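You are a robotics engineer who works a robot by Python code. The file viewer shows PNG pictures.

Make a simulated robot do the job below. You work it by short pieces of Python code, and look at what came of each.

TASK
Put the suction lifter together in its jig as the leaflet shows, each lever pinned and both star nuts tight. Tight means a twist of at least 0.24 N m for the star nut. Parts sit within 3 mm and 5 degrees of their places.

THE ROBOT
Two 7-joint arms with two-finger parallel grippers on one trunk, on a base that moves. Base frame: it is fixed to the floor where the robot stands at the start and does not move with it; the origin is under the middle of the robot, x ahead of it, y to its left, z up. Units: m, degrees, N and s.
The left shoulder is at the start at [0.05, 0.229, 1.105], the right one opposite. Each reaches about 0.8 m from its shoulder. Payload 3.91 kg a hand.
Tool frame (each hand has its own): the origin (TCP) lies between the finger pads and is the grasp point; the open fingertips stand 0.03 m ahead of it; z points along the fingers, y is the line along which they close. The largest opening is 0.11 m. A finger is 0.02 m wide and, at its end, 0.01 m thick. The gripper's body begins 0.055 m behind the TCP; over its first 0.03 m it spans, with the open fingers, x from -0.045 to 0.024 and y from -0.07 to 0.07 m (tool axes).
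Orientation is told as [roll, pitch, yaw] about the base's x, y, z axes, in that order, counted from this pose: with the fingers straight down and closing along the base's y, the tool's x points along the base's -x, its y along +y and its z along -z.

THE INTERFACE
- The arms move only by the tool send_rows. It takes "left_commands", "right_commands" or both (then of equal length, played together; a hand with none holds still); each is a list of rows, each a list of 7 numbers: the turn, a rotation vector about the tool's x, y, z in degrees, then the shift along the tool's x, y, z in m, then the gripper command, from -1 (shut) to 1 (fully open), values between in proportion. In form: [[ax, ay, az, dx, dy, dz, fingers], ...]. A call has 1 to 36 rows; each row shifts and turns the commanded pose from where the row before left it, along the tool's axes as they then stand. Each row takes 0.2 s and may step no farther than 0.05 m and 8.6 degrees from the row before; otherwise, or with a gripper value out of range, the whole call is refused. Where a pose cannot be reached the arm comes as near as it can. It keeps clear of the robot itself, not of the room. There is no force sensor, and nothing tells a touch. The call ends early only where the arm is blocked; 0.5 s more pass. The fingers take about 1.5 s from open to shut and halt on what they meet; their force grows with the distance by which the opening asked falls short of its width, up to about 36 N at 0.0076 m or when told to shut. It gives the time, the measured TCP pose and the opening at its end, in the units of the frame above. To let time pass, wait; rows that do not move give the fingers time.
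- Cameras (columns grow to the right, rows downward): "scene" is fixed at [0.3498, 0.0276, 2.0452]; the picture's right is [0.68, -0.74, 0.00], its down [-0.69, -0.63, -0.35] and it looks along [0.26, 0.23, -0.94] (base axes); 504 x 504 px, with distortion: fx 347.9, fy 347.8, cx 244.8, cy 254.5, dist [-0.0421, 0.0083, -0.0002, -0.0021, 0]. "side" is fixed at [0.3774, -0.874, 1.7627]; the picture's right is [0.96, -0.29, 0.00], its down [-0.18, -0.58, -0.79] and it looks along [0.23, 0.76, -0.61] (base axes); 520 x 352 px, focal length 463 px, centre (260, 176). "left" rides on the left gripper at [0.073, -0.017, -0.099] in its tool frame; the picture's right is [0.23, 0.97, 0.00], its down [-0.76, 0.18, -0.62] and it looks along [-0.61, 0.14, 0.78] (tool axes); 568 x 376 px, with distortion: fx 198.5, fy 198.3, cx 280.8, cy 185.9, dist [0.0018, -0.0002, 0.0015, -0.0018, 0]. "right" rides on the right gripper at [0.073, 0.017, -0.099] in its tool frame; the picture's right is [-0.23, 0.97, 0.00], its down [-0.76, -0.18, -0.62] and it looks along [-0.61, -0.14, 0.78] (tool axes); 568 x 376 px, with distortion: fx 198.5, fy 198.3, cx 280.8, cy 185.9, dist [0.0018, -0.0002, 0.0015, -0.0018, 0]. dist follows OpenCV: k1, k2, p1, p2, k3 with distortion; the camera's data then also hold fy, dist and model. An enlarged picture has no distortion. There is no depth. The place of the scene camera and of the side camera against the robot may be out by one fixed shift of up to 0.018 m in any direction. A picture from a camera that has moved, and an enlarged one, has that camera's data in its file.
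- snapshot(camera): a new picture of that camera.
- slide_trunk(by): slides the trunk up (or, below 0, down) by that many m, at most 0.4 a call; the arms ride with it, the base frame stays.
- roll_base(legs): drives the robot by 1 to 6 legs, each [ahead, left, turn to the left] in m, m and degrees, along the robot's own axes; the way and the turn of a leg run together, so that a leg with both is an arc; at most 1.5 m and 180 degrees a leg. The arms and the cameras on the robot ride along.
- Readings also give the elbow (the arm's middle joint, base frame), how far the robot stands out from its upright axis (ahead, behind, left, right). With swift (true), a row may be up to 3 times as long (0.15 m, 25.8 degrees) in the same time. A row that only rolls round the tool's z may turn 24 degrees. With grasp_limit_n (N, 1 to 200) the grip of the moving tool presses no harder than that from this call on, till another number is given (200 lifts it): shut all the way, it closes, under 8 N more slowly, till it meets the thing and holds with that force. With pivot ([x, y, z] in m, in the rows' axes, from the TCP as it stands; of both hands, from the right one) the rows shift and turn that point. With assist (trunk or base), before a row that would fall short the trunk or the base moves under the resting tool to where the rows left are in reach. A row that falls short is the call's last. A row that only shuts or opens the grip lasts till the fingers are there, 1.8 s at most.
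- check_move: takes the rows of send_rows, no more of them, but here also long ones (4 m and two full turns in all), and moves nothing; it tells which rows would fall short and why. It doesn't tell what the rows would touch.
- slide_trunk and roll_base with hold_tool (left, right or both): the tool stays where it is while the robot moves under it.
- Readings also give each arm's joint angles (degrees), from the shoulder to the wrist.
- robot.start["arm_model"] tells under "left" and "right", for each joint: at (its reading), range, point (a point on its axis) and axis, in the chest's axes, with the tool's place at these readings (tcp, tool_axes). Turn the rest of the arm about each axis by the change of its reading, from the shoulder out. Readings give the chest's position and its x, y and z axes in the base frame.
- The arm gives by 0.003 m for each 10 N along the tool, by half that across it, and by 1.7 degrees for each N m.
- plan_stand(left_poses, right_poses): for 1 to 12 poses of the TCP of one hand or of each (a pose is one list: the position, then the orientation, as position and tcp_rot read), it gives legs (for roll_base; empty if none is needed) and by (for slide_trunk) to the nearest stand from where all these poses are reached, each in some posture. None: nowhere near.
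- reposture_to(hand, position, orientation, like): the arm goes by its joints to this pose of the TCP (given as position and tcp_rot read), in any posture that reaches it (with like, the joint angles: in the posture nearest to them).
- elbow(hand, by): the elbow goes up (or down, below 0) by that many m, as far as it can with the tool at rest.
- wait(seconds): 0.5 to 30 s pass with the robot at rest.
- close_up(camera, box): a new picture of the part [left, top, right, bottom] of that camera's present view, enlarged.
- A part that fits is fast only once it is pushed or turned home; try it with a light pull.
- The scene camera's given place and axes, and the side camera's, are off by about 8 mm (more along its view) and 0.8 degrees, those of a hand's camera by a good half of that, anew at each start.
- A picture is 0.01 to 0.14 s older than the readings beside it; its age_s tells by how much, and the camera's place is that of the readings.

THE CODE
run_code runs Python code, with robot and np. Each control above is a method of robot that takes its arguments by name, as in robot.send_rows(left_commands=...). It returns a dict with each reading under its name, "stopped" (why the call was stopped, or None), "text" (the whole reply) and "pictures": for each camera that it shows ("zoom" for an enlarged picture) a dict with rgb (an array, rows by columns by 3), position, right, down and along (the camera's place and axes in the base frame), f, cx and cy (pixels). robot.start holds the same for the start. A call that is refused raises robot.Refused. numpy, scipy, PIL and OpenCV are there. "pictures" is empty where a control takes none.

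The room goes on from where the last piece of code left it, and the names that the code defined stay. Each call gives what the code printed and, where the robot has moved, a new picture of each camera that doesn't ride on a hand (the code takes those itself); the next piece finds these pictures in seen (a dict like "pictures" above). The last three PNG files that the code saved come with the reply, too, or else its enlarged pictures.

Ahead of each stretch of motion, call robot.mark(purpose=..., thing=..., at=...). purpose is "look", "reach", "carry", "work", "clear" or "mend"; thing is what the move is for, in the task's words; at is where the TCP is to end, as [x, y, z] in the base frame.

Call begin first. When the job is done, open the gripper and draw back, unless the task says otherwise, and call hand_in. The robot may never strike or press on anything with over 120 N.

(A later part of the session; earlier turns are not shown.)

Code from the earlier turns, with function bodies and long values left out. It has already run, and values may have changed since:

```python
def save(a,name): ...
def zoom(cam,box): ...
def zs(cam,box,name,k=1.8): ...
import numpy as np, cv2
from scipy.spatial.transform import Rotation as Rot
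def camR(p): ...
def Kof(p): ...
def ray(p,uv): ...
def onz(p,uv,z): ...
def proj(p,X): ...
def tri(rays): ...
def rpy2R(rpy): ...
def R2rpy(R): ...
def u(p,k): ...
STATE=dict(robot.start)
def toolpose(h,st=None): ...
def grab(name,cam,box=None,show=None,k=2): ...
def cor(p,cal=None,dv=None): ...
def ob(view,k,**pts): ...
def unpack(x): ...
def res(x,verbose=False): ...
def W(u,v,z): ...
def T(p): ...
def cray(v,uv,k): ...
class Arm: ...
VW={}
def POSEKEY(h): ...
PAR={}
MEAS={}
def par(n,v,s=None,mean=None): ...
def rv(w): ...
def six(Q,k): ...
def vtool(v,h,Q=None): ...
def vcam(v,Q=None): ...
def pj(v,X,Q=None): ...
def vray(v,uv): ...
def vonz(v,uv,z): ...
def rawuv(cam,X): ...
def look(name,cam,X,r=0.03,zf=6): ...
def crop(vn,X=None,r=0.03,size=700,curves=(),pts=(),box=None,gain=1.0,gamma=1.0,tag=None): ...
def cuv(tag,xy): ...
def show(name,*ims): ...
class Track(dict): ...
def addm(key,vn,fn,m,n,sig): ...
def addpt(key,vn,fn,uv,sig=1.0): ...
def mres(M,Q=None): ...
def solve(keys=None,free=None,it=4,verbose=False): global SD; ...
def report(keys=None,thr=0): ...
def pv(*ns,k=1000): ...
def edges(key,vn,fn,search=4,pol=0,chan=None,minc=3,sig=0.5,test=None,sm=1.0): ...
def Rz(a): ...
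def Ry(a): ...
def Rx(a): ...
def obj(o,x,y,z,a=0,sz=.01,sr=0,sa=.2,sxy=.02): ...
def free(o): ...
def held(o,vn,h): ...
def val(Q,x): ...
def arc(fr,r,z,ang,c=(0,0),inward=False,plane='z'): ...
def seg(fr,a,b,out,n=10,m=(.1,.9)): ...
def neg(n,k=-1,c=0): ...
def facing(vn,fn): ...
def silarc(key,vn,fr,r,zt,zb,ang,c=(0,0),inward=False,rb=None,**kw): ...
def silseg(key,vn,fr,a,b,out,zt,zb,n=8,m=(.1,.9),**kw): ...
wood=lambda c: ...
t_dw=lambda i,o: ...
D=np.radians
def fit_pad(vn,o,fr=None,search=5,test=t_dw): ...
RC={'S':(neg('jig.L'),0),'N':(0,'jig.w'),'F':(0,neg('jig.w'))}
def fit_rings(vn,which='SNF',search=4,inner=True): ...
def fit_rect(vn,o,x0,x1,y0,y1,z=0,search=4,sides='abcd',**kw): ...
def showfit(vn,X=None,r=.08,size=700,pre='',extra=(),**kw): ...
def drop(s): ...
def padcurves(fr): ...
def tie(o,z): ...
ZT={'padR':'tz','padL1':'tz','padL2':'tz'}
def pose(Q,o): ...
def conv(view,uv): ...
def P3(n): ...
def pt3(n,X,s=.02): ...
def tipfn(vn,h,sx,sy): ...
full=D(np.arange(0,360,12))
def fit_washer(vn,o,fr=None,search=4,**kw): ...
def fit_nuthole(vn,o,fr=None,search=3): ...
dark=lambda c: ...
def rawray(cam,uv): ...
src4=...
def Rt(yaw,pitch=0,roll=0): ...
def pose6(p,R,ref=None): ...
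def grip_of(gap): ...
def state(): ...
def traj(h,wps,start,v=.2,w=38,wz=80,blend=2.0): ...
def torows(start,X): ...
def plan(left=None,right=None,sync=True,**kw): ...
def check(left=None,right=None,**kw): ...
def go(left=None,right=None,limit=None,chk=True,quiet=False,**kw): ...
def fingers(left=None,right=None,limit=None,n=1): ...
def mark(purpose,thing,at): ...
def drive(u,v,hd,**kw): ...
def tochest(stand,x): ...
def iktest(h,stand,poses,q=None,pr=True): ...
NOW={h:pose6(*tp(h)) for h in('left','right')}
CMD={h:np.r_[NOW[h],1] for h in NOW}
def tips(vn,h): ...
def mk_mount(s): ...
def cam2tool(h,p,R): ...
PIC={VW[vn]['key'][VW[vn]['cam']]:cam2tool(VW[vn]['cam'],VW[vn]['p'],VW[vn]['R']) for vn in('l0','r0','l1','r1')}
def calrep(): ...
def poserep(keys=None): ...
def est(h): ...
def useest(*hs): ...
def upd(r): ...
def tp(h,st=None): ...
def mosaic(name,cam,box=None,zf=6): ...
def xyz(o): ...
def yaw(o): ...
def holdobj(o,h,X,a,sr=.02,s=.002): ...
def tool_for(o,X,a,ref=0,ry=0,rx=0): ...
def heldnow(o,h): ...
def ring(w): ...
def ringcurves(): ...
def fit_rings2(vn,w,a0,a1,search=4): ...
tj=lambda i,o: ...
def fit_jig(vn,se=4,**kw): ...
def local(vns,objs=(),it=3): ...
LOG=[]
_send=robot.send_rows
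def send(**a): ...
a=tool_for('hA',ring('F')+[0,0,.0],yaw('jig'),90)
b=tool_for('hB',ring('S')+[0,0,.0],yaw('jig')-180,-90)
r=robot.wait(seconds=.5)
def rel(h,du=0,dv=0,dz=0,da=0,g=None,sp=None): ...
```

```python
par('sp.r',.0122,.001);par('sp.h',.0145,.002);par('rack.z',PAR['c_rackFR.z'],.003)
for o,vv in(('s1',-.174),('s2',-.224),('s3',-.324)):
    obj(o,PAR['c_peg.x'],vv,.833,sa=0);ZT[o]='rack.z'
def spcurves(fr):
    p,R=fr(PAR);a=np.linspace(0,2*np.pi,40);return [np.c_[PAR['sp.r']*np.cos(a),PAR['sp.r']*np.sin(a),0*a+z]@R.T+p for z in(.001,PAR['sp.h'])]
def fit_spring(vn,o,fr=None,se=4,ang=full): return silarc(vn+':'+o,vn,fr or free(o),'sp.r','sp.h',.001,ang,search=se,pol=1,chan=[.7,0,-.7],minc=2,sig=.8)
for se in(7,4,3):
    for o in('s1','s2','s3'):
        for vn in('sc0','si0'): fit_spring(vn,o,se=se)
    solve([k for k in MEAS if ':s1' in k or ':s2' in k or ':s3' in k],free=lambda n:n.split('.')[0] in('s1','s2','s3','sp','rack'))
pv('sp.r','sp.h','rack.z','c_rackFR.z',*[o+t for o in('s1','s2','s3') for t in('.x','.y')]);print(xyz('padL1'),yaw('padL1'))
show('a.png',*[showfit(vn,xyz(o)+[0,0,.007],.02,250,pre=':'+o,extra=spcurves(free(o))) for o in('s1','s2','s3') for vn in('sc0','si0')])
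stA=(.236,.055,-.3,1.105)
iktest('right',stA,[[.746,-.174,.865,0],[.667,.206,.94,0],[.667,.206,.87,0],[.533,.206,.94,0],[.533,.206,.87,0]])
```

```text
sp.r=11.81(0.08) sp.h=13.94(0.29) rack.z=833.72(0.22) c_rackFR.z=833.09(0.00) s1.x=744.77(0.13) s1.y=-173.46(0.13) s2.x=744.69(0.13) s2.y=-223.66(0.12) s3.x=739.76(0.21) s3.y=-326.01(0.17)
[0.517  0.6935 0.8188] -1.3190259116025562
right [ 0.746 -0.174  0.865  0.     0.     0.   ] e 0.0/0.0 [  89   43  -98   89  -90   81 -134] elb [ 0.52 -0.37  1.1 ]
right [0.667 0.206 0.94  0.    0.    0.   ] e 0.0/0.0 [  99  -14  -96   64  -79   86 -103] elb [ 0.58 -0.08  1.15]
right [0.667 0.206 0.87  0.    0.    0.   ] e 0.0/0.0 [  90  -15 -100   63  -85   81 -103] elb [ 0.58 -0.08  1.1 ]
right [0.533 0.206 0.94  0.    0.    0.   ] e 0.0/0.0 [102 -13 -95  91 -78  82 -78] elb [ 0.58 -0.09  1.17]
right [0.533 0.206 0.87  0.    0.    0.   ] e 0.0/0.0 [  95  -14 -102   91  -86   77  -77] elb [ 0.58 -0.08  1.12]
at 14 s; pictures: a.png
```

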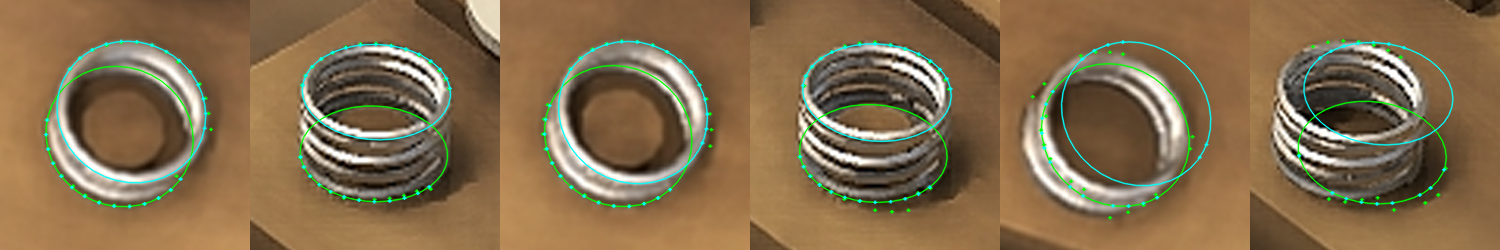

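```python
obj('s3',.7365,-.3225,.833,sa=0)
for se in(7,4,3):
    for vn in('sc0','si0'): fit_spring(vn,'s3',se=se)
    solve([k for k in MEAS if ':s3' in k],free=lambda n:n.split('.')[0] in('s3',))
print(xyz('s3'));report([k for k in MEAS if ':s3' in k])
def sync(*hs,k=1.0,z=True):
    for h in hs:
        e=NOW[h]-CMD[h][:6]
        if not z: e[2]=0
        CMD[h][:6]+=k*e
_plan=plan
def plan(left=None,right=None,**kw): return _plan(left,right,sync=False,**kw)
def check(left=None,right=None,**kw):
    X,rows=plan(left,right,**kw);n=len(next(iter(rows.values())))
    if n>36:
        ii=np.unique(np.round(np.linspace(0,n-1,36)).astype(int));rows={h:torows(CMD[h],X[h][ii]) for h in X}
    t=robot.check_move(**{h+'_commands':r for h,r in rows.items()})['text'];ok='every row is in reach' in t
    if not ok: print(n,'rows:',t)
    return ok
sync('left','right');CMD['left'][2]=.8813;CMD['right'][2]=.882
mark('clear','pad',[.667,.205,.95])
fingers(left=grip_of(.034),right=grip_of(.034));state()
a=xyz('padL1');b=xyz('s1');mark('reach','pad',[a[0],a[1],.93])
go(left=[[None,None,.945],[.60,.42,.955,125,0,0],[a[0],a[1],.945,178.7,0,0],[a[0],a[1],.925,178.7,0,0]],right=[[None,None,.945],[b[0]-.01,b[1],.94,0,0,0],[b[0],b[1],.905,0,0,0]])
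mosaic('l7','left',[0,0,568,250],3);mosaic('r7','right',[0,0,568,260],4);mosaic('sc7','scene',[150,230,290,345]);mosaic('si7','side',[140,130,250,215])
def placed(o,w,a): obj(o,*ring(w)[:2],.8367,a,sz=.003,sxy=.003)
placed('pF','F',90);placed('pS','S',90)
show('a.png',crop('l7',size=750,curves=padcurves(free('padL1'))),crop('r7',size=750,curves=spcurves(free('s1'))+spcurves(free('s2'))))
show('b.png',crop('sc7',size=750,curves=padcurves(free('pF'))+padcurves(free('pS'))),crop('si7',size=750))
```

```text
[ 0.7369 -0.3231  0.8337]
   sc0:s3b 14 med 0.16 mean -0.05
   si0:s3t 14 med 0.12 mean 0.15
   si0:s3b 12 med 0.31 mean 0.09
   sc0:s3t 15 med 0.24 mean -0.33
gaps 0.0339 0.0338 t 15.2 None
left [0.6652 0.2052 0.8829] [89.7  0.3 -0. ] err [-1.4  0.3  1.6] [-0.  -0.1  0.1] gap 0.0339 [94.7, 41.8, -101.7, 108.7, -89.4, 80.4, -23.4] elb [0.53 0.47 1.12]
right [ 0.5992 -0.0177  0.8814] [-90.8  -0.5   0.1] err [-0.9 -0.2 -0.6] [ 0.  -0.5  0.2] gap 0.0338 [93.9, 28.7, -100.5, 116.3, -91.0, 81.2, -2.3] elb [ 0.56 -0.31  1.12]
t 15.2 base [0.236 0.055] -0.3 chest z 1.1043 stopped None
left [0.5157 0.6928 0.9217] [178.9  -0.1   0.2] err [-1.3 -0.7 -3.3] [ 0.2 -0.1  0.2] gap 0.0339 [102.5, 103.6, -96.6, 86.2, -93.2, 95.6, -18.2] elb [0.24 0.59 1.08]
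right [ 0.7445 -0.1755  0.9069] [-0.  -0.3 -0.3] err [-0.3 -2.1  1.9] [-0.  -0.3 -0.3] gap 0.0338 [95.4, 42.9, -98.2, 89.5, -86.3, 85.6, -134.3] elb [ 0.52 -0.37  1.12]
t 19.2 base [0.236 0.055] -0.3 chest z 1.0997 stopped None
at 19 s; pictures: scene, side, a.png, b.png
```

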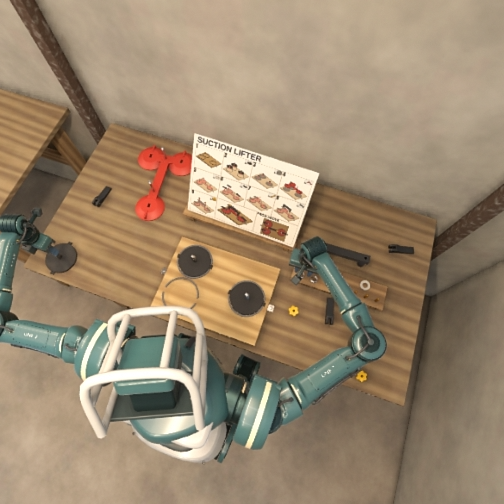

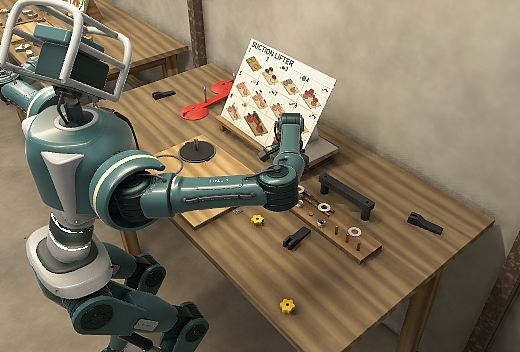

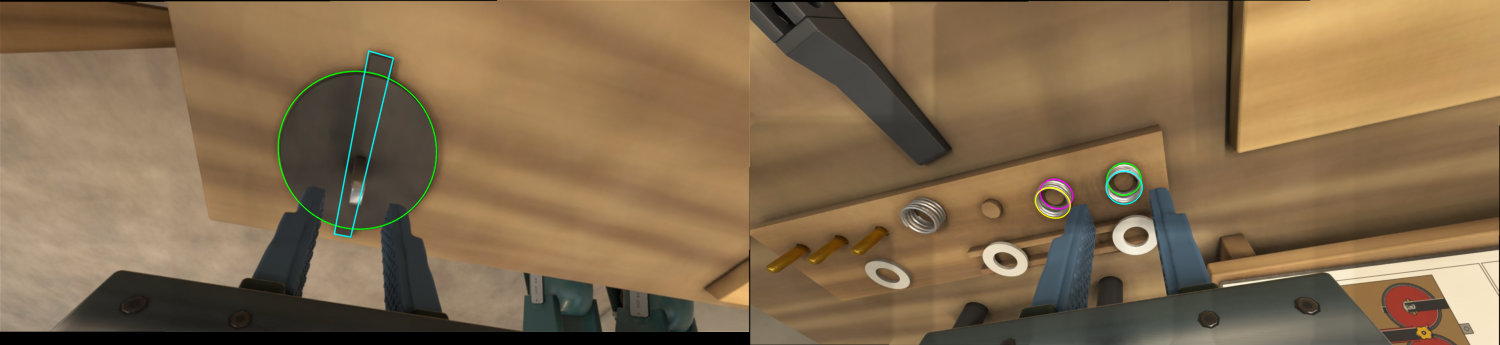

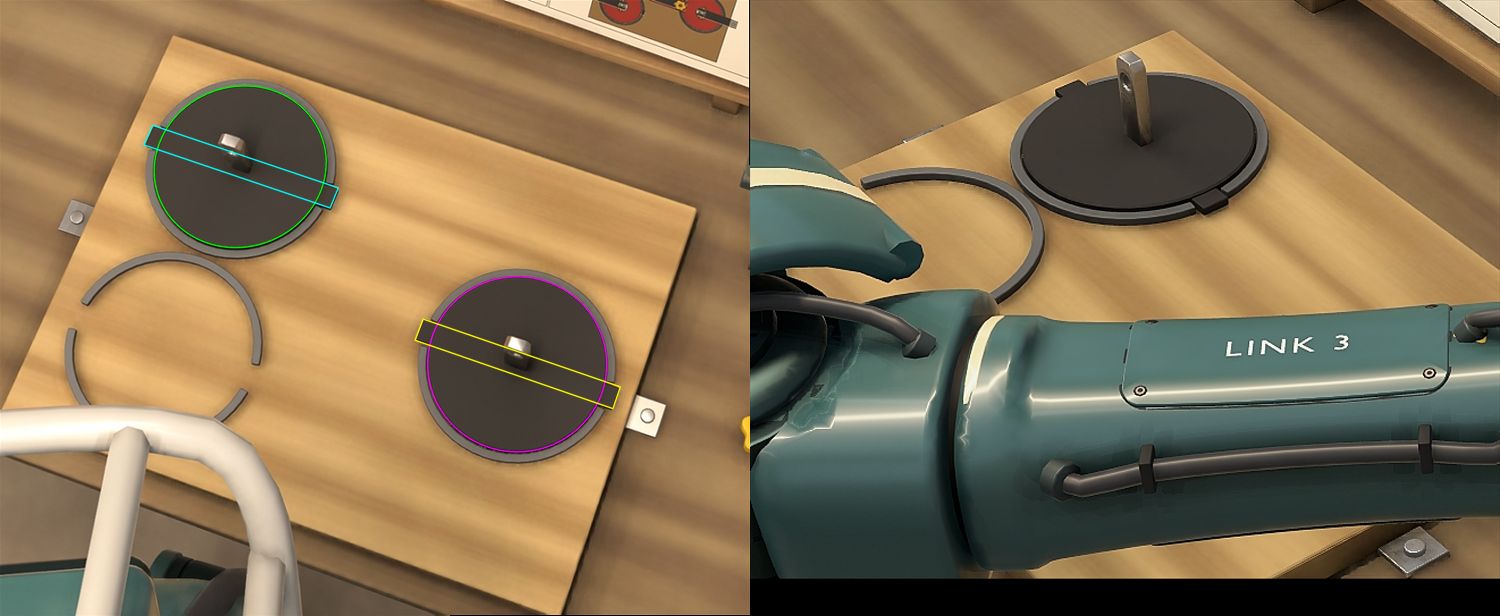

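```python
drop(':hA');drop(':hB')
for se in(8,4,3):
    fit_pad('l7','padL1',search=se)
    for o in('s1','s2','s3'): fit_spring('r7',o,se=se)
    for o in('w2','w3'): fit_washer('r7',o,search=se)
    fit_jig('r7',se);fit_jig('sc7',3);fit_rings('sc7',search=3,inner=False)
    solve(it=2)
report([k for k in MEAS if k[:2] in('l7','r7')],thr=.4);calrep();poserep(list(PIC)[-2:])
pv('tz','jig.x','jig.y','jig.z','jig.a','jig.L','jig.w','ring.h','pad.r','rack.z','w1.z','w2.z','w3.z','sp.r','sp.h')
def skew(w): return np.array([[0,-w[2],w[1]],[w[2],0,-w[0]],[-w[1],w[0],0]])
def estk(k): p,R=PIC[k];d=six(PAR,k);return p+d[3:],rv(d[:3])@R
class KF:
    def __init__(s,p,R): s.p=p.copy();s.R=R.copy();s.P=np.diag([.001**2]*3+[D(.25)**2]*3)
    def move(s,dp,dR):
        d=s.R@dp;s.p=s.p+d;s.R=s.R@dR;F=np.eye(6);F[:3,3:]=-skew(d);s.P=F@s.P@F.T+np.diag([.0002**2]*3+[D(.01)**2]*3)
    def meas(s,p,R,sp=.0009):
        e=np.r_[p-s.p,Rot.from_matrix(R@s.R.T).as_rotvec()];K=s.P@np.linalg.inv(s.P+np.diag([sp**2]*3+[D(.2)**2]*3));d=K@e
        s.p=s.p+d[:3];s.R=rv(d[3:])@s.R;s.P=(np.eye(6)-K)@s.P;return e
FL={}
for h in('left','right'):
    f=KF(*estk('%s@12.40_'%h))
    for L_ in LOG:
        f.move(*L_['rel'][h])
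        if L_['t']>15: e=f.meas(*estk('%s@%.2f_'%(h,L_['t'])));print(h,L_['t'],np.round(e[:3]*1e3,1),np.round(np.degrees(e[3:]),2))
    FL[h]=f;useest(h);print(pose6(f.p,f.R,CMD[h][3]),CMD[h],NOW[h])
show('a.png',crop('si7',ring('F')+[0,-.06,0],.025,600,gamma=.7),crop('r7',[.745,-.44,.845],.06,600))
```

```text
r7:s2t 15 med 0.45 mean -0.15
   r7:s3t 15 med 0.83 mean -0.83
   r7:s3b 13 med 0.53 mean -0.58
scene [ 0.7096 -0.1986  0.1456] [-0.4204 13.8294  2.9492] [np.float64(0.7), np.float64(0.5), np.float64(0.6), np.float64(0.6), np.float64(1.0), np.float64(1.1)]
side [-0.1894 -0.4555  0.1357] [-7.3117  9.5272  0.5976] [np.float64(0.4), np.float64(0.5), np.float64(0.4), np.float64(0.8), np.float64(0.9), np.float64(1.1)]
left [ 0.4755 -0.2735 -0.1155] [8.1913 0.0572 0.7742] [np.float64(0.9), np.float64(0.9), np.float64(0.7), np.float64(0.2), np.float64(0.5), np.float64(0.7)]
right [-0.3165 -0.325   0.1882] [-0.9524 -1.5992 -2.8612] [np.float64(0.9), np.float64(0.9), np.float64(0.7), np.float64(0.2), np.float64(0.5), np.float64(0.7)]
left@19.20_ est-pic [ 0. -0. -0.] [ 0.   -0.06 -0.02] read-pic [-0.6 -1.3  0.6] [-0.11 -0.21  0.01]
right@19.20_ est-pic [ 1.4 -0.2 -0.1] [0.05 0.04 0.06] read-pic [ 1.4 -0.5  0.3] [-0.01 -0.07 -0.09]
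tz=819.36(0.88) jig.x=600.04(0.18) jig.y=206.89(0.19) jig.z=835.71(0.88) jig.a=89.90(0.03) jig.L=225.20(0.15) jig.w=67.04(0.05) ring.h=4.83(0.07) pad.r=58.95(0.05) rack.z=834.62(0.89) w1.z=845.51(0.89) w2.z=845.52(0.88) w3.z=837.43(0.89) sp.r=11.98(0.05) sp.h=13.44(0.18)
left 15.2 [-1.7 -0.2  2.1] [ 0.04 -0.02 -0.36]
left 19.2 [ 0.4 -0.3 -5. ] [-0.23 -0.    0.07]
[  0.5157   0.6936   0.9229 178.8036  -0.0888   0.2619] [  0.517    0.6935   0.925  178.7      0.       0.      -0.3818] [  0.5159   0.6932   0.9215 178.8706  -0.1527   0.1894]
right 15.2 [-0.5 -0.3  0.4] [-0.29 -0.15 -0.31]
right 19.2 [ 1.  -2.4  1.2] [ 0.11 -0.11 -0.09]
[ 0.7447 -0.1742  0.906   0.073  -0.1558 -0.3345] [ 0.7448 -0.1735  0.905   0.      0.      0.     -0.3818] [ 0.7454 -0.1755  0.9066  0.0459 -0.195  -0.243 ]
at 19 s; pictures: a.png
```

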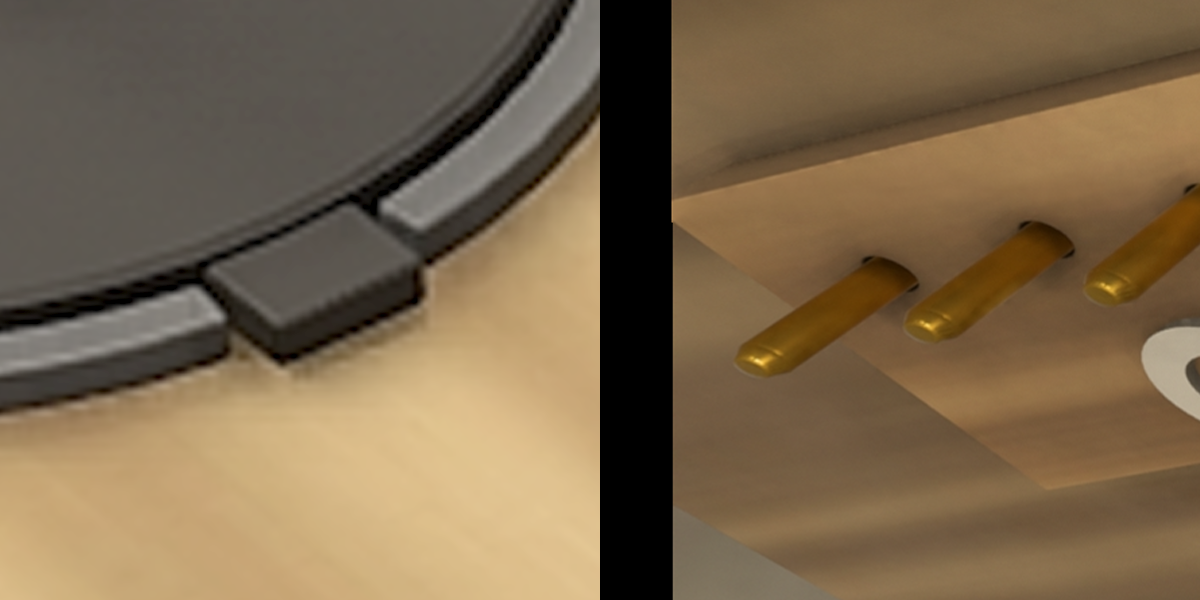

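```python
def fit_padin(vn,o,se=3,fr=None):
    fr=fr or free(o);k=vn+':'+o;ang=D(np.r_[np.arange(12,169,4),np.arange(192,349,4)])
    n=silarc(k+':disc',vn,fr,'pad.r','pad.h',None,ang,search=se,pol=1,test=lambda i,o:dark(i)&(o[:,0]>i[:,0]+15)&(o[:,0]>=o[:,1]-4))
    for sx in(1,-1): n+=silseg(k+':tabe%d'%sx,vn,fr,(neg('pad.tl',sx),'pad.tw'),(neg('pad.tl',sx),neg('pad.tw')),(sx,0),'pad.th',0,6,(.2,.8),search=se,pol=1,test=t_dw)
    for sx in(1,-1):
        for sy in(1,-1): n+=silseg(k+':tab%d%d'%(sx,sy),vn,fr,(neg('pad.tl',sx,-sx*.003),neg('pad.tw',sy)),(neg('pad.tl',sx),neg('pad.tw',sy)),(0,sy),'pad.th',None,4,(.1,.7),search=se,pol=1,test=t_dw)
    return n
for se in(4,3,3):
    fit_padin('si7','pF',se);fit_padin('sc7','pF',se);fit_padin('sc7','pS',se)
    solve([k for k in MEAS if ':pF' in k or ':pS' in k],free=lambda n:n[:2] in('pF','pS'))
report([k for k in MEAS if ':pF' in k]);pv('pF.x','pF.y','pF.z','pF.a','pS.x','pS.y','pS.z','pS.a','jig.z');print(ring('F'),ring('S'))
pv('hA.z','hB.z');print(estk('left@7.30_')[0],estk('left@14.40_')[0],estk('right@7.30_')[0],estk('right@14.40_')[0])
show('a.png',showfit('si7',ring('F'),.075,700,pre=':pF'))
```

```text
si7:pF:disct 38 med 0.22 mean -0.14
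   si7:pF:tabe1 6 med 0.09 mean 0.10
   si7:pF:tabe-1 6 med 0.19 mean 0.20
   si7:pF:tab1-1 4 med 0.16 mean 0.18
   sc7:pF:disct 41 med 1.05 mean -1.22
   sc7:pF:tabe1 6 med 0.37 mean 0.38
   sc7:pF:tabe-1 6 med 0.04 mean 0.04
   sc7:pF:tab1-1 3 med 0.20 mean 0.21
   sc7:pF:tab-1-1 4 med 0.39 mean 0.42
pF.x=666.66(0.11) pF.y=206.30(0.11) pF.z=837.60(0.14) pF.a=89.72(0.10) pS.x=599.25(0.35) pS.y=-18.63(0.12) pS.z=839.42(1.25) pS.a=89.37(0.12) jig.z=835.71(0.00)
[0.6671 0.2068 0.8357] [ 0.5996 -0.0183  0.8357]
hA.z=-47.50(0.00) hB.z=-47.99(0.00)
[0.5655 0.4327 0.8662] [0.6665 0.205  0.8843] [ 0.5082 -0.3238  0.8671] [ 0.5998 -0.0177  0.885 ]
at 19 s; pictures: a.png
```

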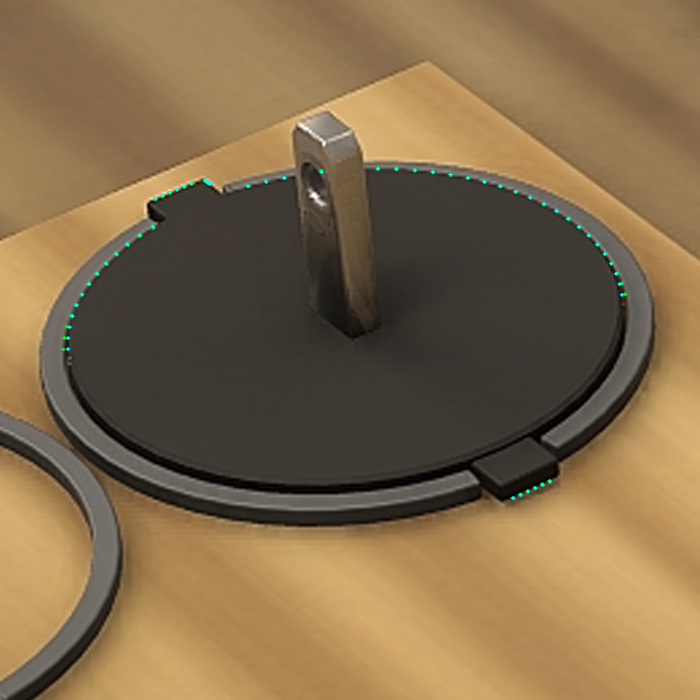

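```python
par('ring.b',0,.003)
for se in(4,3):
    ang=D(np.r_[np.arange(14,167,4),np.arange(194,347,4)])
    for vn,w in(('si7','F'),('si0','S')):
        f=facing(vn,arc(free('jig'),'ring.ro',0,ang,RC[w]));edges('tmp'+vn,vn,arc(free('jig'),'ring.ro','ring.b',ang[f>.3],RC[w]),search=se,pol=1,test=t_dw)
    solve(['tmpsi7','tmpsi0'],free=lambda n:n=='ring.b')
pv('ring.b');report(['tmpsi7','tmpsi0']);drop('tmp')
show('a.png',crop('si0',[.6,-.1,.83],.025,600,gamma=.8),crop('l1',[.60,.31,.83],.025,600,gamma=.8))
```

```text
ring.b=1.27(0.08)
   tmpsi7 25 med 0.22 mean -0.04
   tmpsi0 26 med 0.07 mean 0.17
at 19 s; pictures: a.png
```

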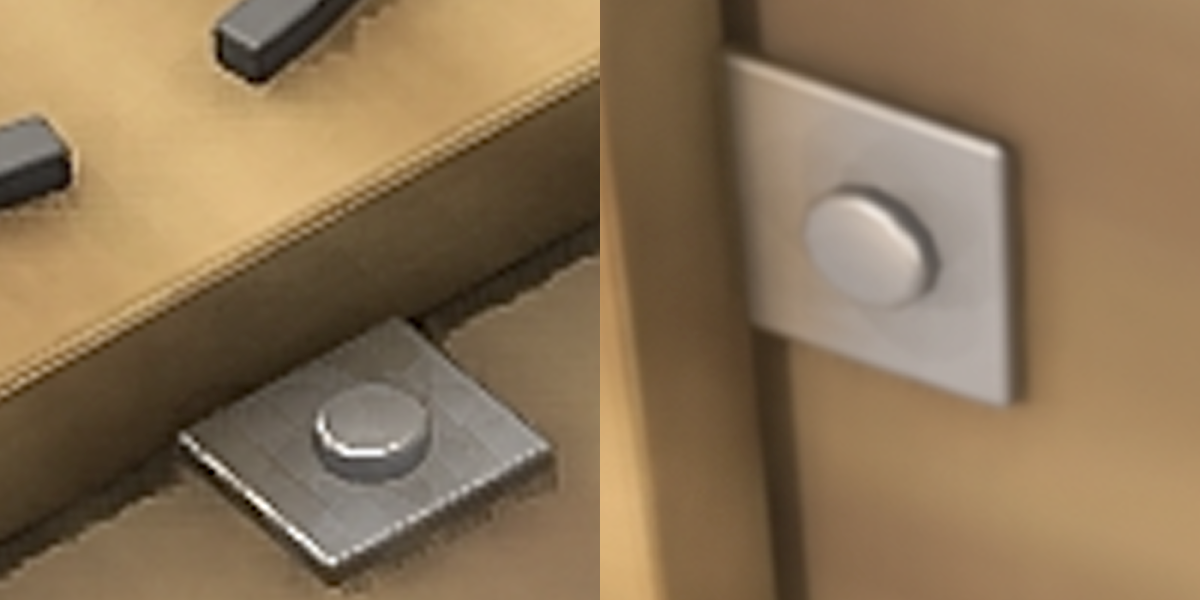

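```python
import copy
def kmove(s,dp,dR):
    d=s.R@dp;s.p=s.p+d;s.R=s.R@dR;F=np.eye(6);F[:3,3:]=-skew(d);L=np.linalg.norm(d);a=Rot.from_matrix(dR).magnitude()
    s.P=F@s.P@F.T+np.diag([(.00015+.004*L+.0005*a)**2]*3+[D(.01+.3*L+.05*a)**2]*3)
KF.move=kmove
PRIOR={}
def setcmd(h): CMD[h][:6]=pose6(FL[h].p,FL[h].R,CMD[h][3])
def obs(*hs,sp=.0007):
    for h in hs:
        useest(h);FL[h]=copy.deepcopy(PRIOR[h]);FL[h].meas(*est(h),sp=sp);setcmd(h)
def noobs(*hs):
    for h in hs: FL[h]=copy.deepcopy(PRIOR[h]);setcmd(h)
def hardsync(*hs):
    for h in hs: useest(h);FL[h]=KF(*est(h));PRIOR[h]=copy.deepcopy(FL[h]);setcmd(h)
def go(left=None,right=None,limit=None,chk=True,quiet=False,air=True,**kw):
    if chk and not check(left,right,**kw): print('NOT MOVED');return None
    X,rows=plan(left,right,**kw);n=len(next(iter(rows.values())));parts=np.array_split(np.arange(n),int(np.ceil(n/36)))
    for ii in parts:
        a={h+'_commands':[r[i] for i in ii] for h,r in rows.items()}
        if limit: a['grasp_limit_n']=limit
        r=send(**a)
        for h in X: CMD[h]=X[h][ii[-1]].copy();FL[h].move(*LOG[-1]['rel'][h]);PRIOR[h]=copy.deepcopy(FL[h])
        upd(r)
        if r['stopped']: print(r['text'][:700]);break
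    if not quiet: state(*X)
    if air and not r['stopped']: obs(*X,sp=.001)
    return r
def state(*hs):
    for h in hs or('left','right'):
        e=NOW[h]-CMD[h][:6]
        print(h,np.round(NOW[h][:3],4),np.round(NOW[h][3:],1),'err',np.round(e[:3]*1000,1),np.round(e[3:],1),'gap %.4f'%STATE[h+'_finger_gap'],[int(round(q)) for q in STATE[h+'_joint angles']],'elb',np.round(T(STATE[h+'_elbow']),2))
    b=STATE['robot x, y, heading'];print('t',STATE['t'],'base',np.round(T([b[0],b[1],0])[:2],3),round(b[2]-23,1),'chest z',STATE['chest position'][2],'stopped',STATE['stopped'])
for h in('left','right'): PRIOR[h]=copy.deepcopy(FL[h]);FL[h].meas(*est(h));setcmd(h)
def JZ(): return PAR['tz']+.018
def ring(w):
    p,R=pose(PAR,'jig');q=p+R@np.array([val(PAR,RC[w][0]),val(PAR,RC[w][1]),0]);q[2]=JZ();return q
def ringcurves():
    a=np.linspace(0,2*np.pi,90);return [ring(w)+np.c_[PAR['ring.ro']*np.cos(a),PAR['ring.ro']*np.sin(a),0*a+.0032] for w in'SNF']
def fit_rings2(vn,w,a0,a1,search=4):
    ang=D(np.arange(a0,a1,3.));ang=ang[np.abs(np.sin(ang))>.26]
    return silarc(vn+':ringo2'+w,vn,free('jig'),'ring.ro','ring.h','ring.b',ang,RC[w],search=search,pol=1,test=t_dw)
a=xyz('padL1');b=xyz('s1');print(a,b);mark('reach','pad',[a[0],a[1],.867])
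go(left=[[a[0],a[1],.867,180+yaw('padL1'),0,0,grip_of(.03)]],right=[[b[0],b[1],b[2]+.033,0,0,0]],v=.1)
mosaic('r8','right',[200,100,380,240],4)
for se in(8,4,3): fit_spring('r8','s1',se=se,ang=D(np.r_[np.arange(130,231,8),np.arange(-40,41,8)]));local(['r8'])
useest('right');state('right')
show('a.png',showfit('r8',xyz('s1')+[0,0,.007],.035,600,extra=spcurves(free('s1'))))
```

```text
[0.5171 0.6929 0.8194] [ 0.7444 -0.1735  0.8346]
left [0.5186 0.6923 0.8698] [178.9   0.3   0. ] err [ 1.6 -0.7  2.8] [0.2 0.3 0. ] gap 0.0300 [98, 103, -103, 86, -92, 85, -18] elb [0.24 0.59 1.09]
right [ 0.7432 -0.1723  0.8676] [-0.1 -0.2 -0.2] err [-1.1  1.2  0. ] [-0.1 -0.2 -0.2] gap 0.0338 [92, 42, -100, 90, -89, 82, -134] elb [ 0.52 -0.37  1.1 ]
t 20.7 base [0.236 0.055] -0.3 chest z 1.0997 stopped None
right [ 0.7431 -0.1726  0.8688] [-0.1 -0.2 -0.2] err [-1.   0.6  1.1] [-0.1 -0.2 -0.2] gap 0.0338 [92, 42, -100, 90, -89, 82, -134] elb [ 0.52 -0.37  1.1 ]
t 20.7 base [0.236 0.055] -0.3 chest z 1.0997 stopped None
at 21 s; pictures: scene, side, a.png
```

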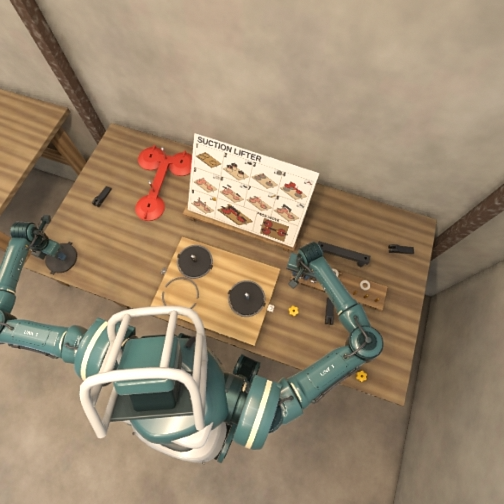

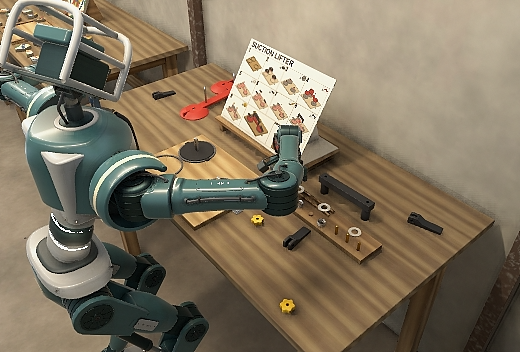

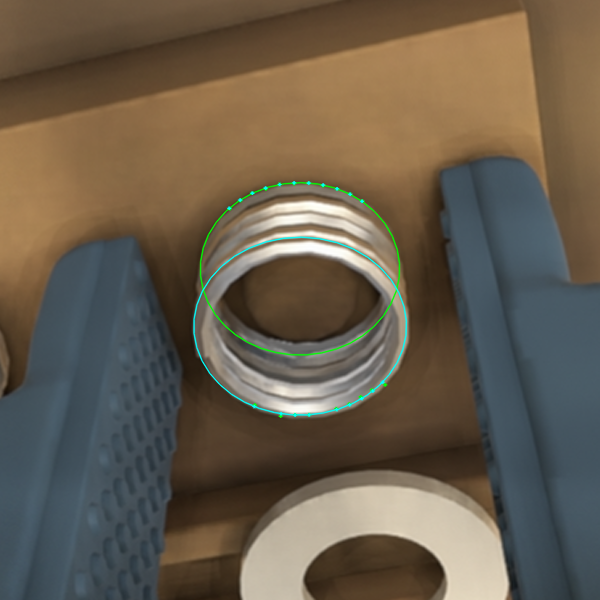

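```python
def kmove(s,dp,dR):
    d=s.R@dp;s.p=s.p+d;s.R=s.R@dR;F=np.eye(6);F[:3,3:]=-skew(d);L=np.linalg.norm(d);a=Rot.from_matrix(dR).magnitude()
    s.P=F@s.P@F.T+np.diag([(.00015+.0015*L+.0002*a)**2]*3+[D(.01+.1*L+.03*a)**2]*3)
KF.move=kmove
obs('left','right',sp=.0004)
fingers(left=-1,right=-1,limit=14)
mosaic('l9','left',[130,0,430,230],3);mosaic('r9','right',[230,120,350,230],6)
holdobj('hA','left',xyz('padL1'),180+yaw('padL1'),sr=.004);holdobj('hS','right',xyz('s1'),0,sr=0,s=.001);PAR['hS.rx']=PAR['hS.ry']=0
for se in(10,5,3):
    fit_pad('l9','hA',held('hA','l9','left'),se)
    solve([k for k in MEAS if ':hA' in k],free=lambda n:n[:2]=='hA')
pv(*['hA.'+t for t in('x','y','z','a','rx','ry')])
a=tool_for('hA',ring('N')+[0,0,.012],yaw('jig'),90);print(a)
mark('carry','pad',a)
go(left=[[None,None,.925],[.53,.36,.93,115,0,0],[a[0],a[1],.92,a[3],0,0],list(a)+[None,.05]],right=[[None,None,.93,None,None,None,None,.1],[.70,-.16,.94]])
mosaic('l10','left',[0,0,568,250],3);mosaic('r10','right',[230,120,350,230],6)
for se in(8,4,3):
    fit_rings2('l10','N',95,265,se);fit_jig('l10',se);fit_padin('l10','pF',se);local(['l10'])
report([k for k in MEAS if k[:3]=='l10'],thr=.4);useest('left');state('left')
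print(heldnow('hA','left')-np.r_[ring('N'),yaw('jig'),0,0])
show('a.png',showfit('l10',None,size=1000),crop('r10',size=440,curves=spcurves(held('hS','r10','right'))))
```

```text
gaps 0.0079 0.0239 t 22.4 None
hA.x=1.67(0.05) hA.y=-0.10(0.03) hA.z=-49.74(0.11) hA.a=-0.10(0.04) hA.rx=0.10(0.12) hA.ry=-0.22(0.17)
[ 0.5328  0.2055  0.8991 89.9984  0.2168 -0.104 ]
left [0.533  0.2061 0.8996] [90.2  0.  -0.4] err [0.2 0.6 0.5] [ 0.2 -0.2 -0.2] gap 0.0080 [96, 50, -99, 138, -91, 84, -1] elb [0.5  0.51 1.12]
right [ 0.6992 -0.1588  0.939 ] [ 0.  -0.1  0.2] err [-0.8  1.2 -1. ] [ 0.  -0.   0.3] gap 0.0239 [100, 47, -97, 101, -84, 88, -126] elb [ 0.51 -0.39  1.13]
t 26.5 base [0.236 0.055] -0.3 chest z 1.0995 stopped None
   l10:pF:disct 28 med 0.41 mean -0.68
   l10:pF:tabe1 6 med 0.43 mean 0.43
left [0.5324 0.2051 0.9002] [90.3 -0.  -0.3] err [-0.6 -0.8  0.8] [ 0.3 -0.2 -0.1] gap 0.0080 [96, 50, -99, 138, -91, 84, -1] elb [0.5  0.51 1.12]
t 26.5 base [0.236 0.055] -0.3 chest z 1.0995 stopped None
[-0.0003 -0.0002  0.0131  0.3307 -0.2473 -0.2007]
at 26 s; pictures: scene, side, a.png
```

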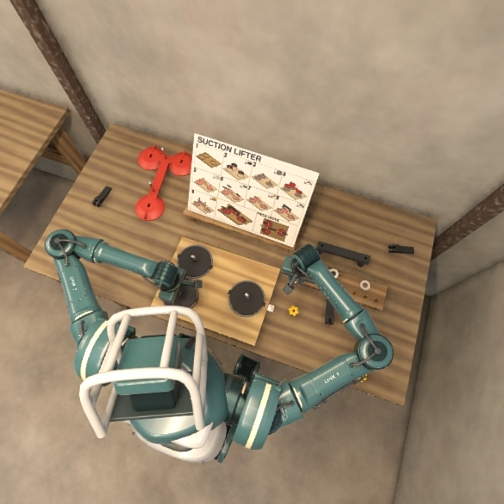

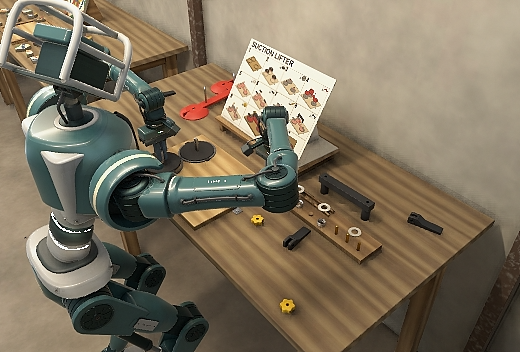

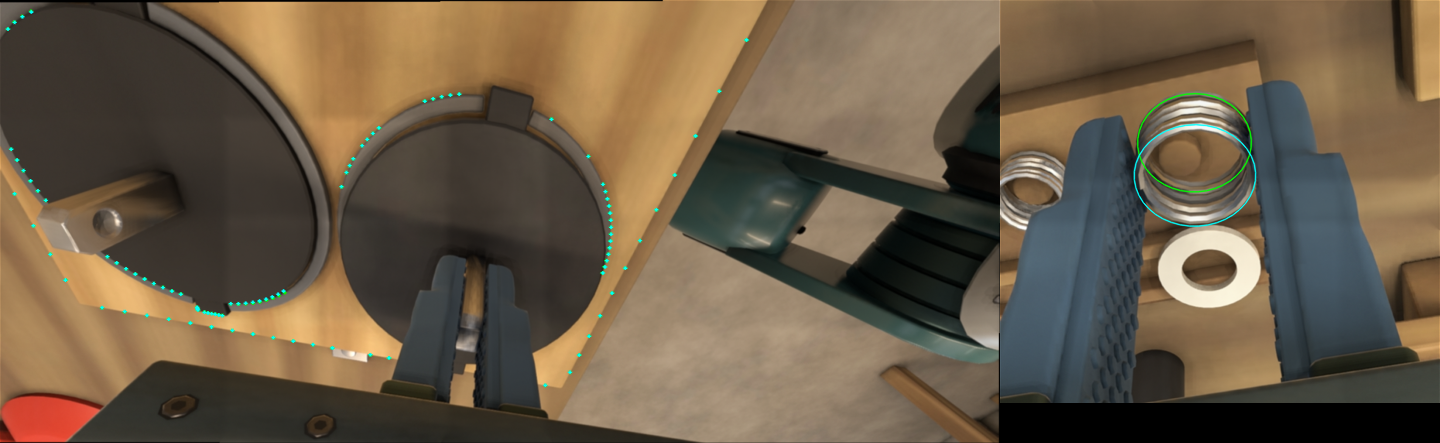

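```python
obs('left',sp=.0004)
a=tool_for('hA',ring('N')+[0,0,-.0005],yaw('jig'),90)
go(left=[list(a)],v=.02,blend=1,air=False,quiet=True)
mosaic('l11','left',[0,0,568,250],4)
for se in(8,4,3):
    fit_rings2('l11','N',95,265,se);fit_jig('l11',se);fit_padin('l11','pF',se);local(['l11'])
useest('left');state('left')
print(heldnow('hA','left')-np.r_[ring('N'),yaw('jig'),0,0])
par('st.x',.008,.001);par('st.y',.0042,.001);par('st.h',.0575,.002);par('st.hz',.0455,.002);par('st.cx',.005,.001);par('st.cy',.003,.001);par('st.ch',.054,.002)
def stemcurves(fr):
    p,R=fr(PAR);q=PAR;sq=np.array([[1,1],[1,-1],[-1,-1],[-1,1],[1,1]]);a=np.linspace(0,2*np.pi,30)
    C=[np.c_[sq*[q['st.x'],q['st.y']],[z]*5] for z in(q['pad.h'],q['st.ch'])]+[np.c_[sq*[q['st.cx'],q['st.cy']],[q['st.h']]*5]]+[np.c_[.0042*np.cos(a),0*a+s*q['st.y'],q['st.hz']+.0042*np.sin(a)] for s in(1,-1)]
    return [c@R.T+p for c in C]
show('a.png',crop('l11',ring('F')+[0,0,.035],.035,700,gamma=.8,curves=stemcurves(free('pF'))),crop('si7',ring('F')+[0,0,.035],.035,700,gamma=.8,curves=stemcurves(free('pF'))))
```

```text
left [0.5333 0.2059 0.8878] [90.4  0.  -0.3] err [0.5 0.3 1.2] [ 0.4 -0.2 -0.2] gap 0.0079 [95, 50, -100, 138, -93, 83, -2] elb [0.5  0.5  1.11]
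t 27.7 base [0.236 0.055] -0.3 chest z 1.0996 stopped None
[ 0.0006  0.0005  0.0007  0.3924 -0.1888 -0.1779]
at 28 s; pictures: scene, side, a.png
```

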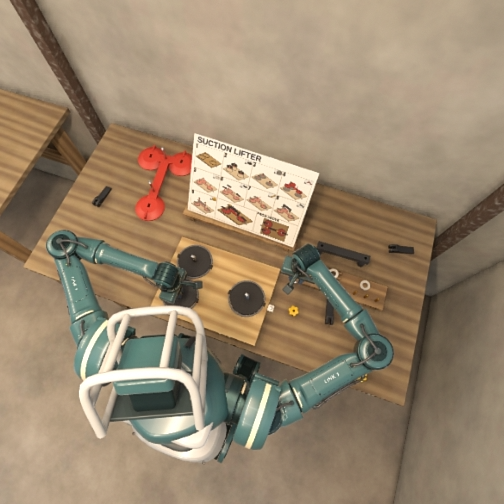

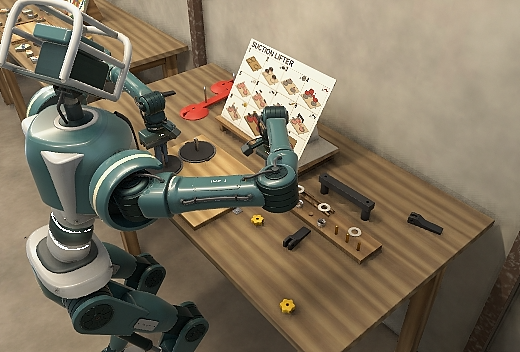

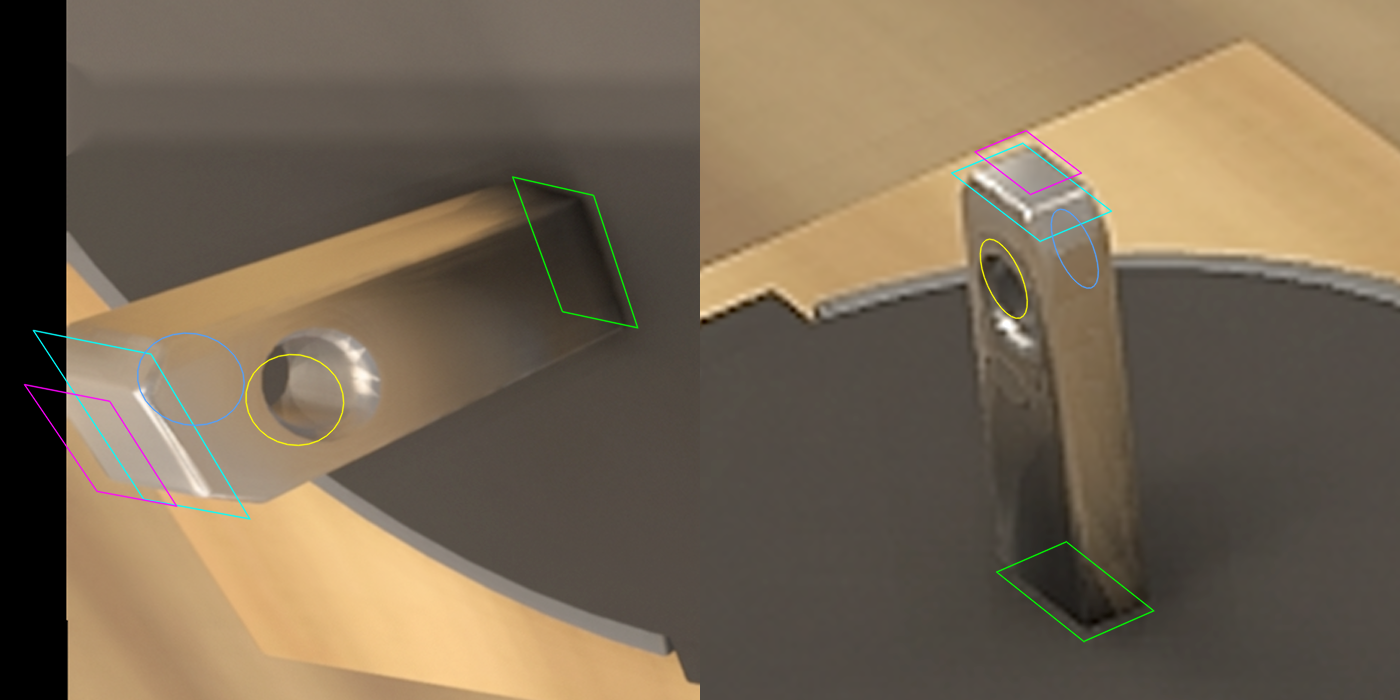

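```python
mark('clear','pad',[.56,.40,.97])
fingers(left=grip_of(.04))
for se in(5,3):
    fit_spring('r10','hS',held('hS','r10','right'),se,D(np.r_[np.arange(130,231,8),np.arange(-40,41,8)]))
    solve([k for k in MEAS if ':hS' in k],free=lambda n:n in('hS.x',))
pv('hS.x','hS.y','hS.z');PAR['hS.y']=0
PAR['st.x']=.0075;PAR['st.y']=.004;PAR['st.h']=.0555;PAR['st.ch']=.052;PAR['st.hz']=.043
ZT['pS']=ZT['pF']=ZT['pN']=neg('tz',1,.018);placed('pN','N',90.3);PAR['pN.x']+=.0005;PAR['pN.y']+=.0005
b=tool_for('hS',xyz('pS')+[0,0,.0555+.006],0);print(b)
mark('carry','spring',b)
go(left=[[None,None,.95],[.58,.42,.98,130,0,0]],right=[[b[0],b[1],b[2]+.015,0,0,0],list(b)+[None,.04]])
mosaic('r12','right',[100,0,568,250],4);mosaic('si12','side',[0,130,260,352],3)
show('a.png',crop('r12',size=900,curves=ringcurves()+stemcurves(free('pS'))),crop('r12',xyz('pS')+[0,0,.055],.025,480,curves=stemcurves(free('pS'))+spcurves(held('hS','r12','right'))))
show('b.png',crop('si12',size=900))
```

```text
gaps 0.0401 0.0239 t 28.5 None
hS.x=1.11(0.04) hS.y=-0.26(0.00) hS.z=-33.16(0.00)
[ 0.5981 -0.0186  0.932  -0.0022  0.      0.    ]
left [0.5784 0.4227 0.9795] [130.1   0.3  -0.2] err [-1.6  2.7 -0.5] [ 0.1  0.3 -0.2] gap 0.0401 [102, 85, -89, 122, -82, 100, -12] elb [0.33 0.59 1.12]
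right [ 0.5963 -0.0184  0.9305] [-0.  -0.2  0.1] err [-1.8  0.2 -1.5] [-0.  -0.2  0.1] gap 0.0239 [100, 30, -96, 117, -83, 85, -94] elb [ 0.56 -0.32  1.14]
t 30.9 base [0.236 0.055] -0.3 chest z 1.1 stopped None
at 31 s; pictures: scene, side, a.png, b.png
```

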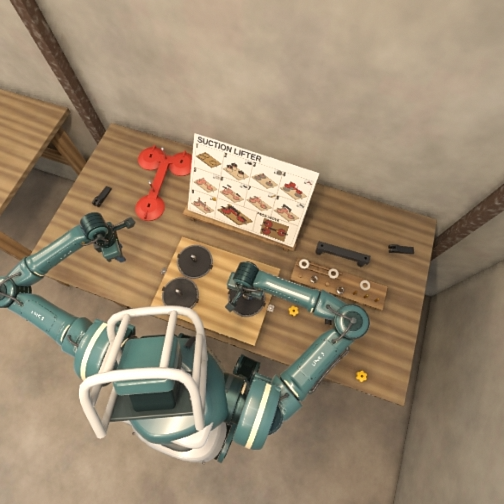

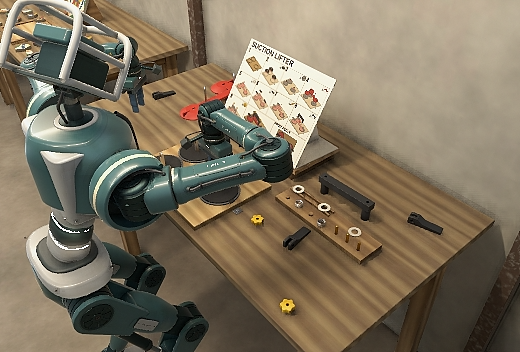

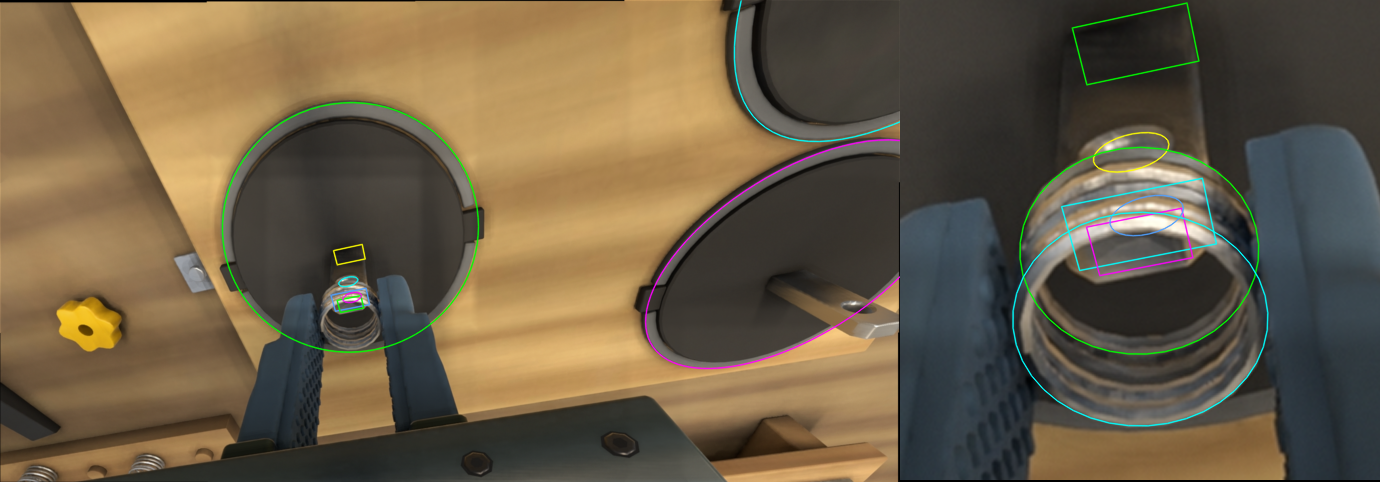

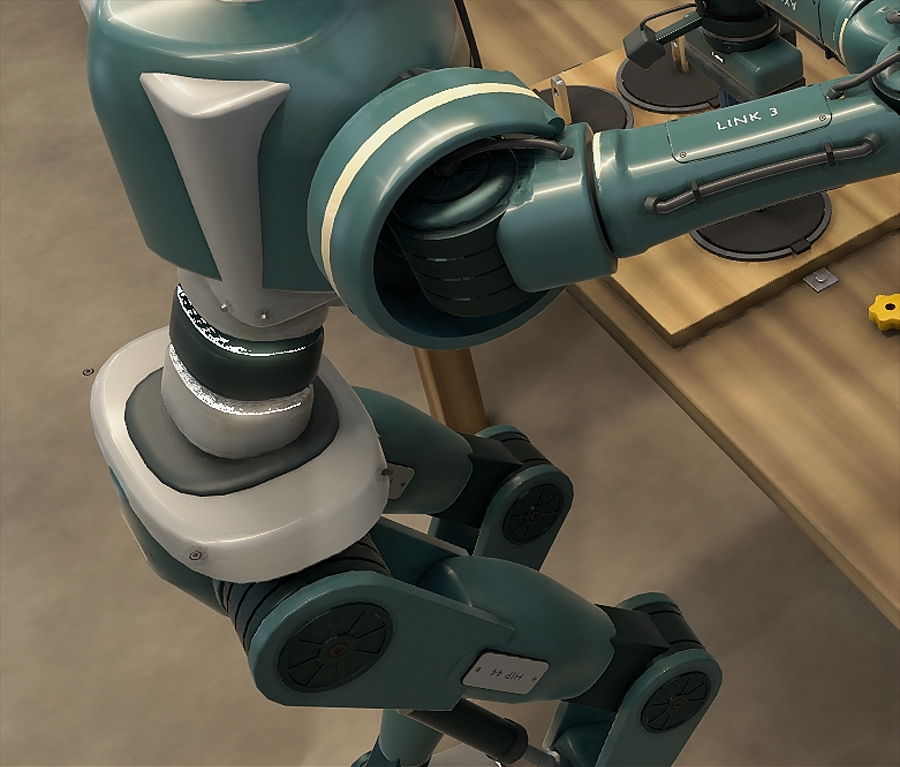

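```python
for nm,xy,yy in(('pelvis fr',(387,473),-.12),('pelvis fr',(387,473),-.16),('waist',(240,410),0),('hip',(337,650),-.2),('knee',(678,705),-.19),('thigh top',(500,562),-.13)):
    o,d=vray(VW['si12'],cuv('si12',xy));X=o+d*(yy+.055-o[1])/d[1];print(nm,np.round(X-[.236,.055,0],3))
def fit_ringo(vn,ws='SNF',se=4):
    for w in ws:
        ang=D(np.arange(0,360,3.));ang=ang[np.abs(np.sin(ang))>.26]
        if w!='S': ang=ang[np.abs(np.sin(ang)+(1 if w=='N' else -1))>.06]
        silarc(vn+':ringo2'+w,vn,free('jig'),'ring.ro','ring.h','ring.b',ang,RC[w],search=se,pol=1,test=t_dw)
def locjig(vn,pads=(),ses=(8,4,3),jig=True):
    for se in ses:
        fit_ringo(vn,se=se)
        if jig: fit_jig(vn,se)
        for o in pads: fit_padin(vn,o,min(se,4))
        local([vn],pads)
    k=VW[vn]['key'][VW[vn]['cam']];print('loc sd',[round(SD[k+str(i)]*1e3,2) for i in(3,4,5)],'rms',np.round(np.median(np.abs(np.concatenate([mres(M) for M in MEAS.values() if M['v']==vn]))),2))
locjig('r12',['pS']);useest('right');state('right');pv('pS.x','pS.y','pS.a')
print(heldnow('hS','right')[:3]-xyz('pS'))
show('a.png',showfit('r12',size=900),crop('r12',xyz('pS')+[0,0,.045],.025,480,gamma=.7,curves=stemcurves(free('pS'))))
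```

```text
pelvis fr [-0.021 -0.12   0.814]
pelvis fr [-0.031 -0.16   0.857]
waist [-0.085 -0.     0.83 ]
hip [-0.111 -0.2    0.758]
knee [ 0.155 -0.19   0.417]
thigh top [ 0.043 -0.13   0.664]
loc sd [np.float64(0.05), np.float64(0.06), np.float64(0.05)] rms 0.29
right [ 0.597  -0.0176  0.9303] [-0.  -0.2  0.1] err [-0.6  1.  -1.3] [-0.  -0.1  0.1] gap 0.0239 [100, 30, -96, 117, -83, 85, -94] elb [ 0.56 -0.32  1.14]
t 30.9 base [0.236 0.055] -0.3 chest z 1.1 stopped None
pS.x=599.61(0.05) pS.y=-18.42(0.05) pS.a=89.39(0.04)
[-0.0014  0.0009  0.0598]
at 31 s; pictures: a.png
```

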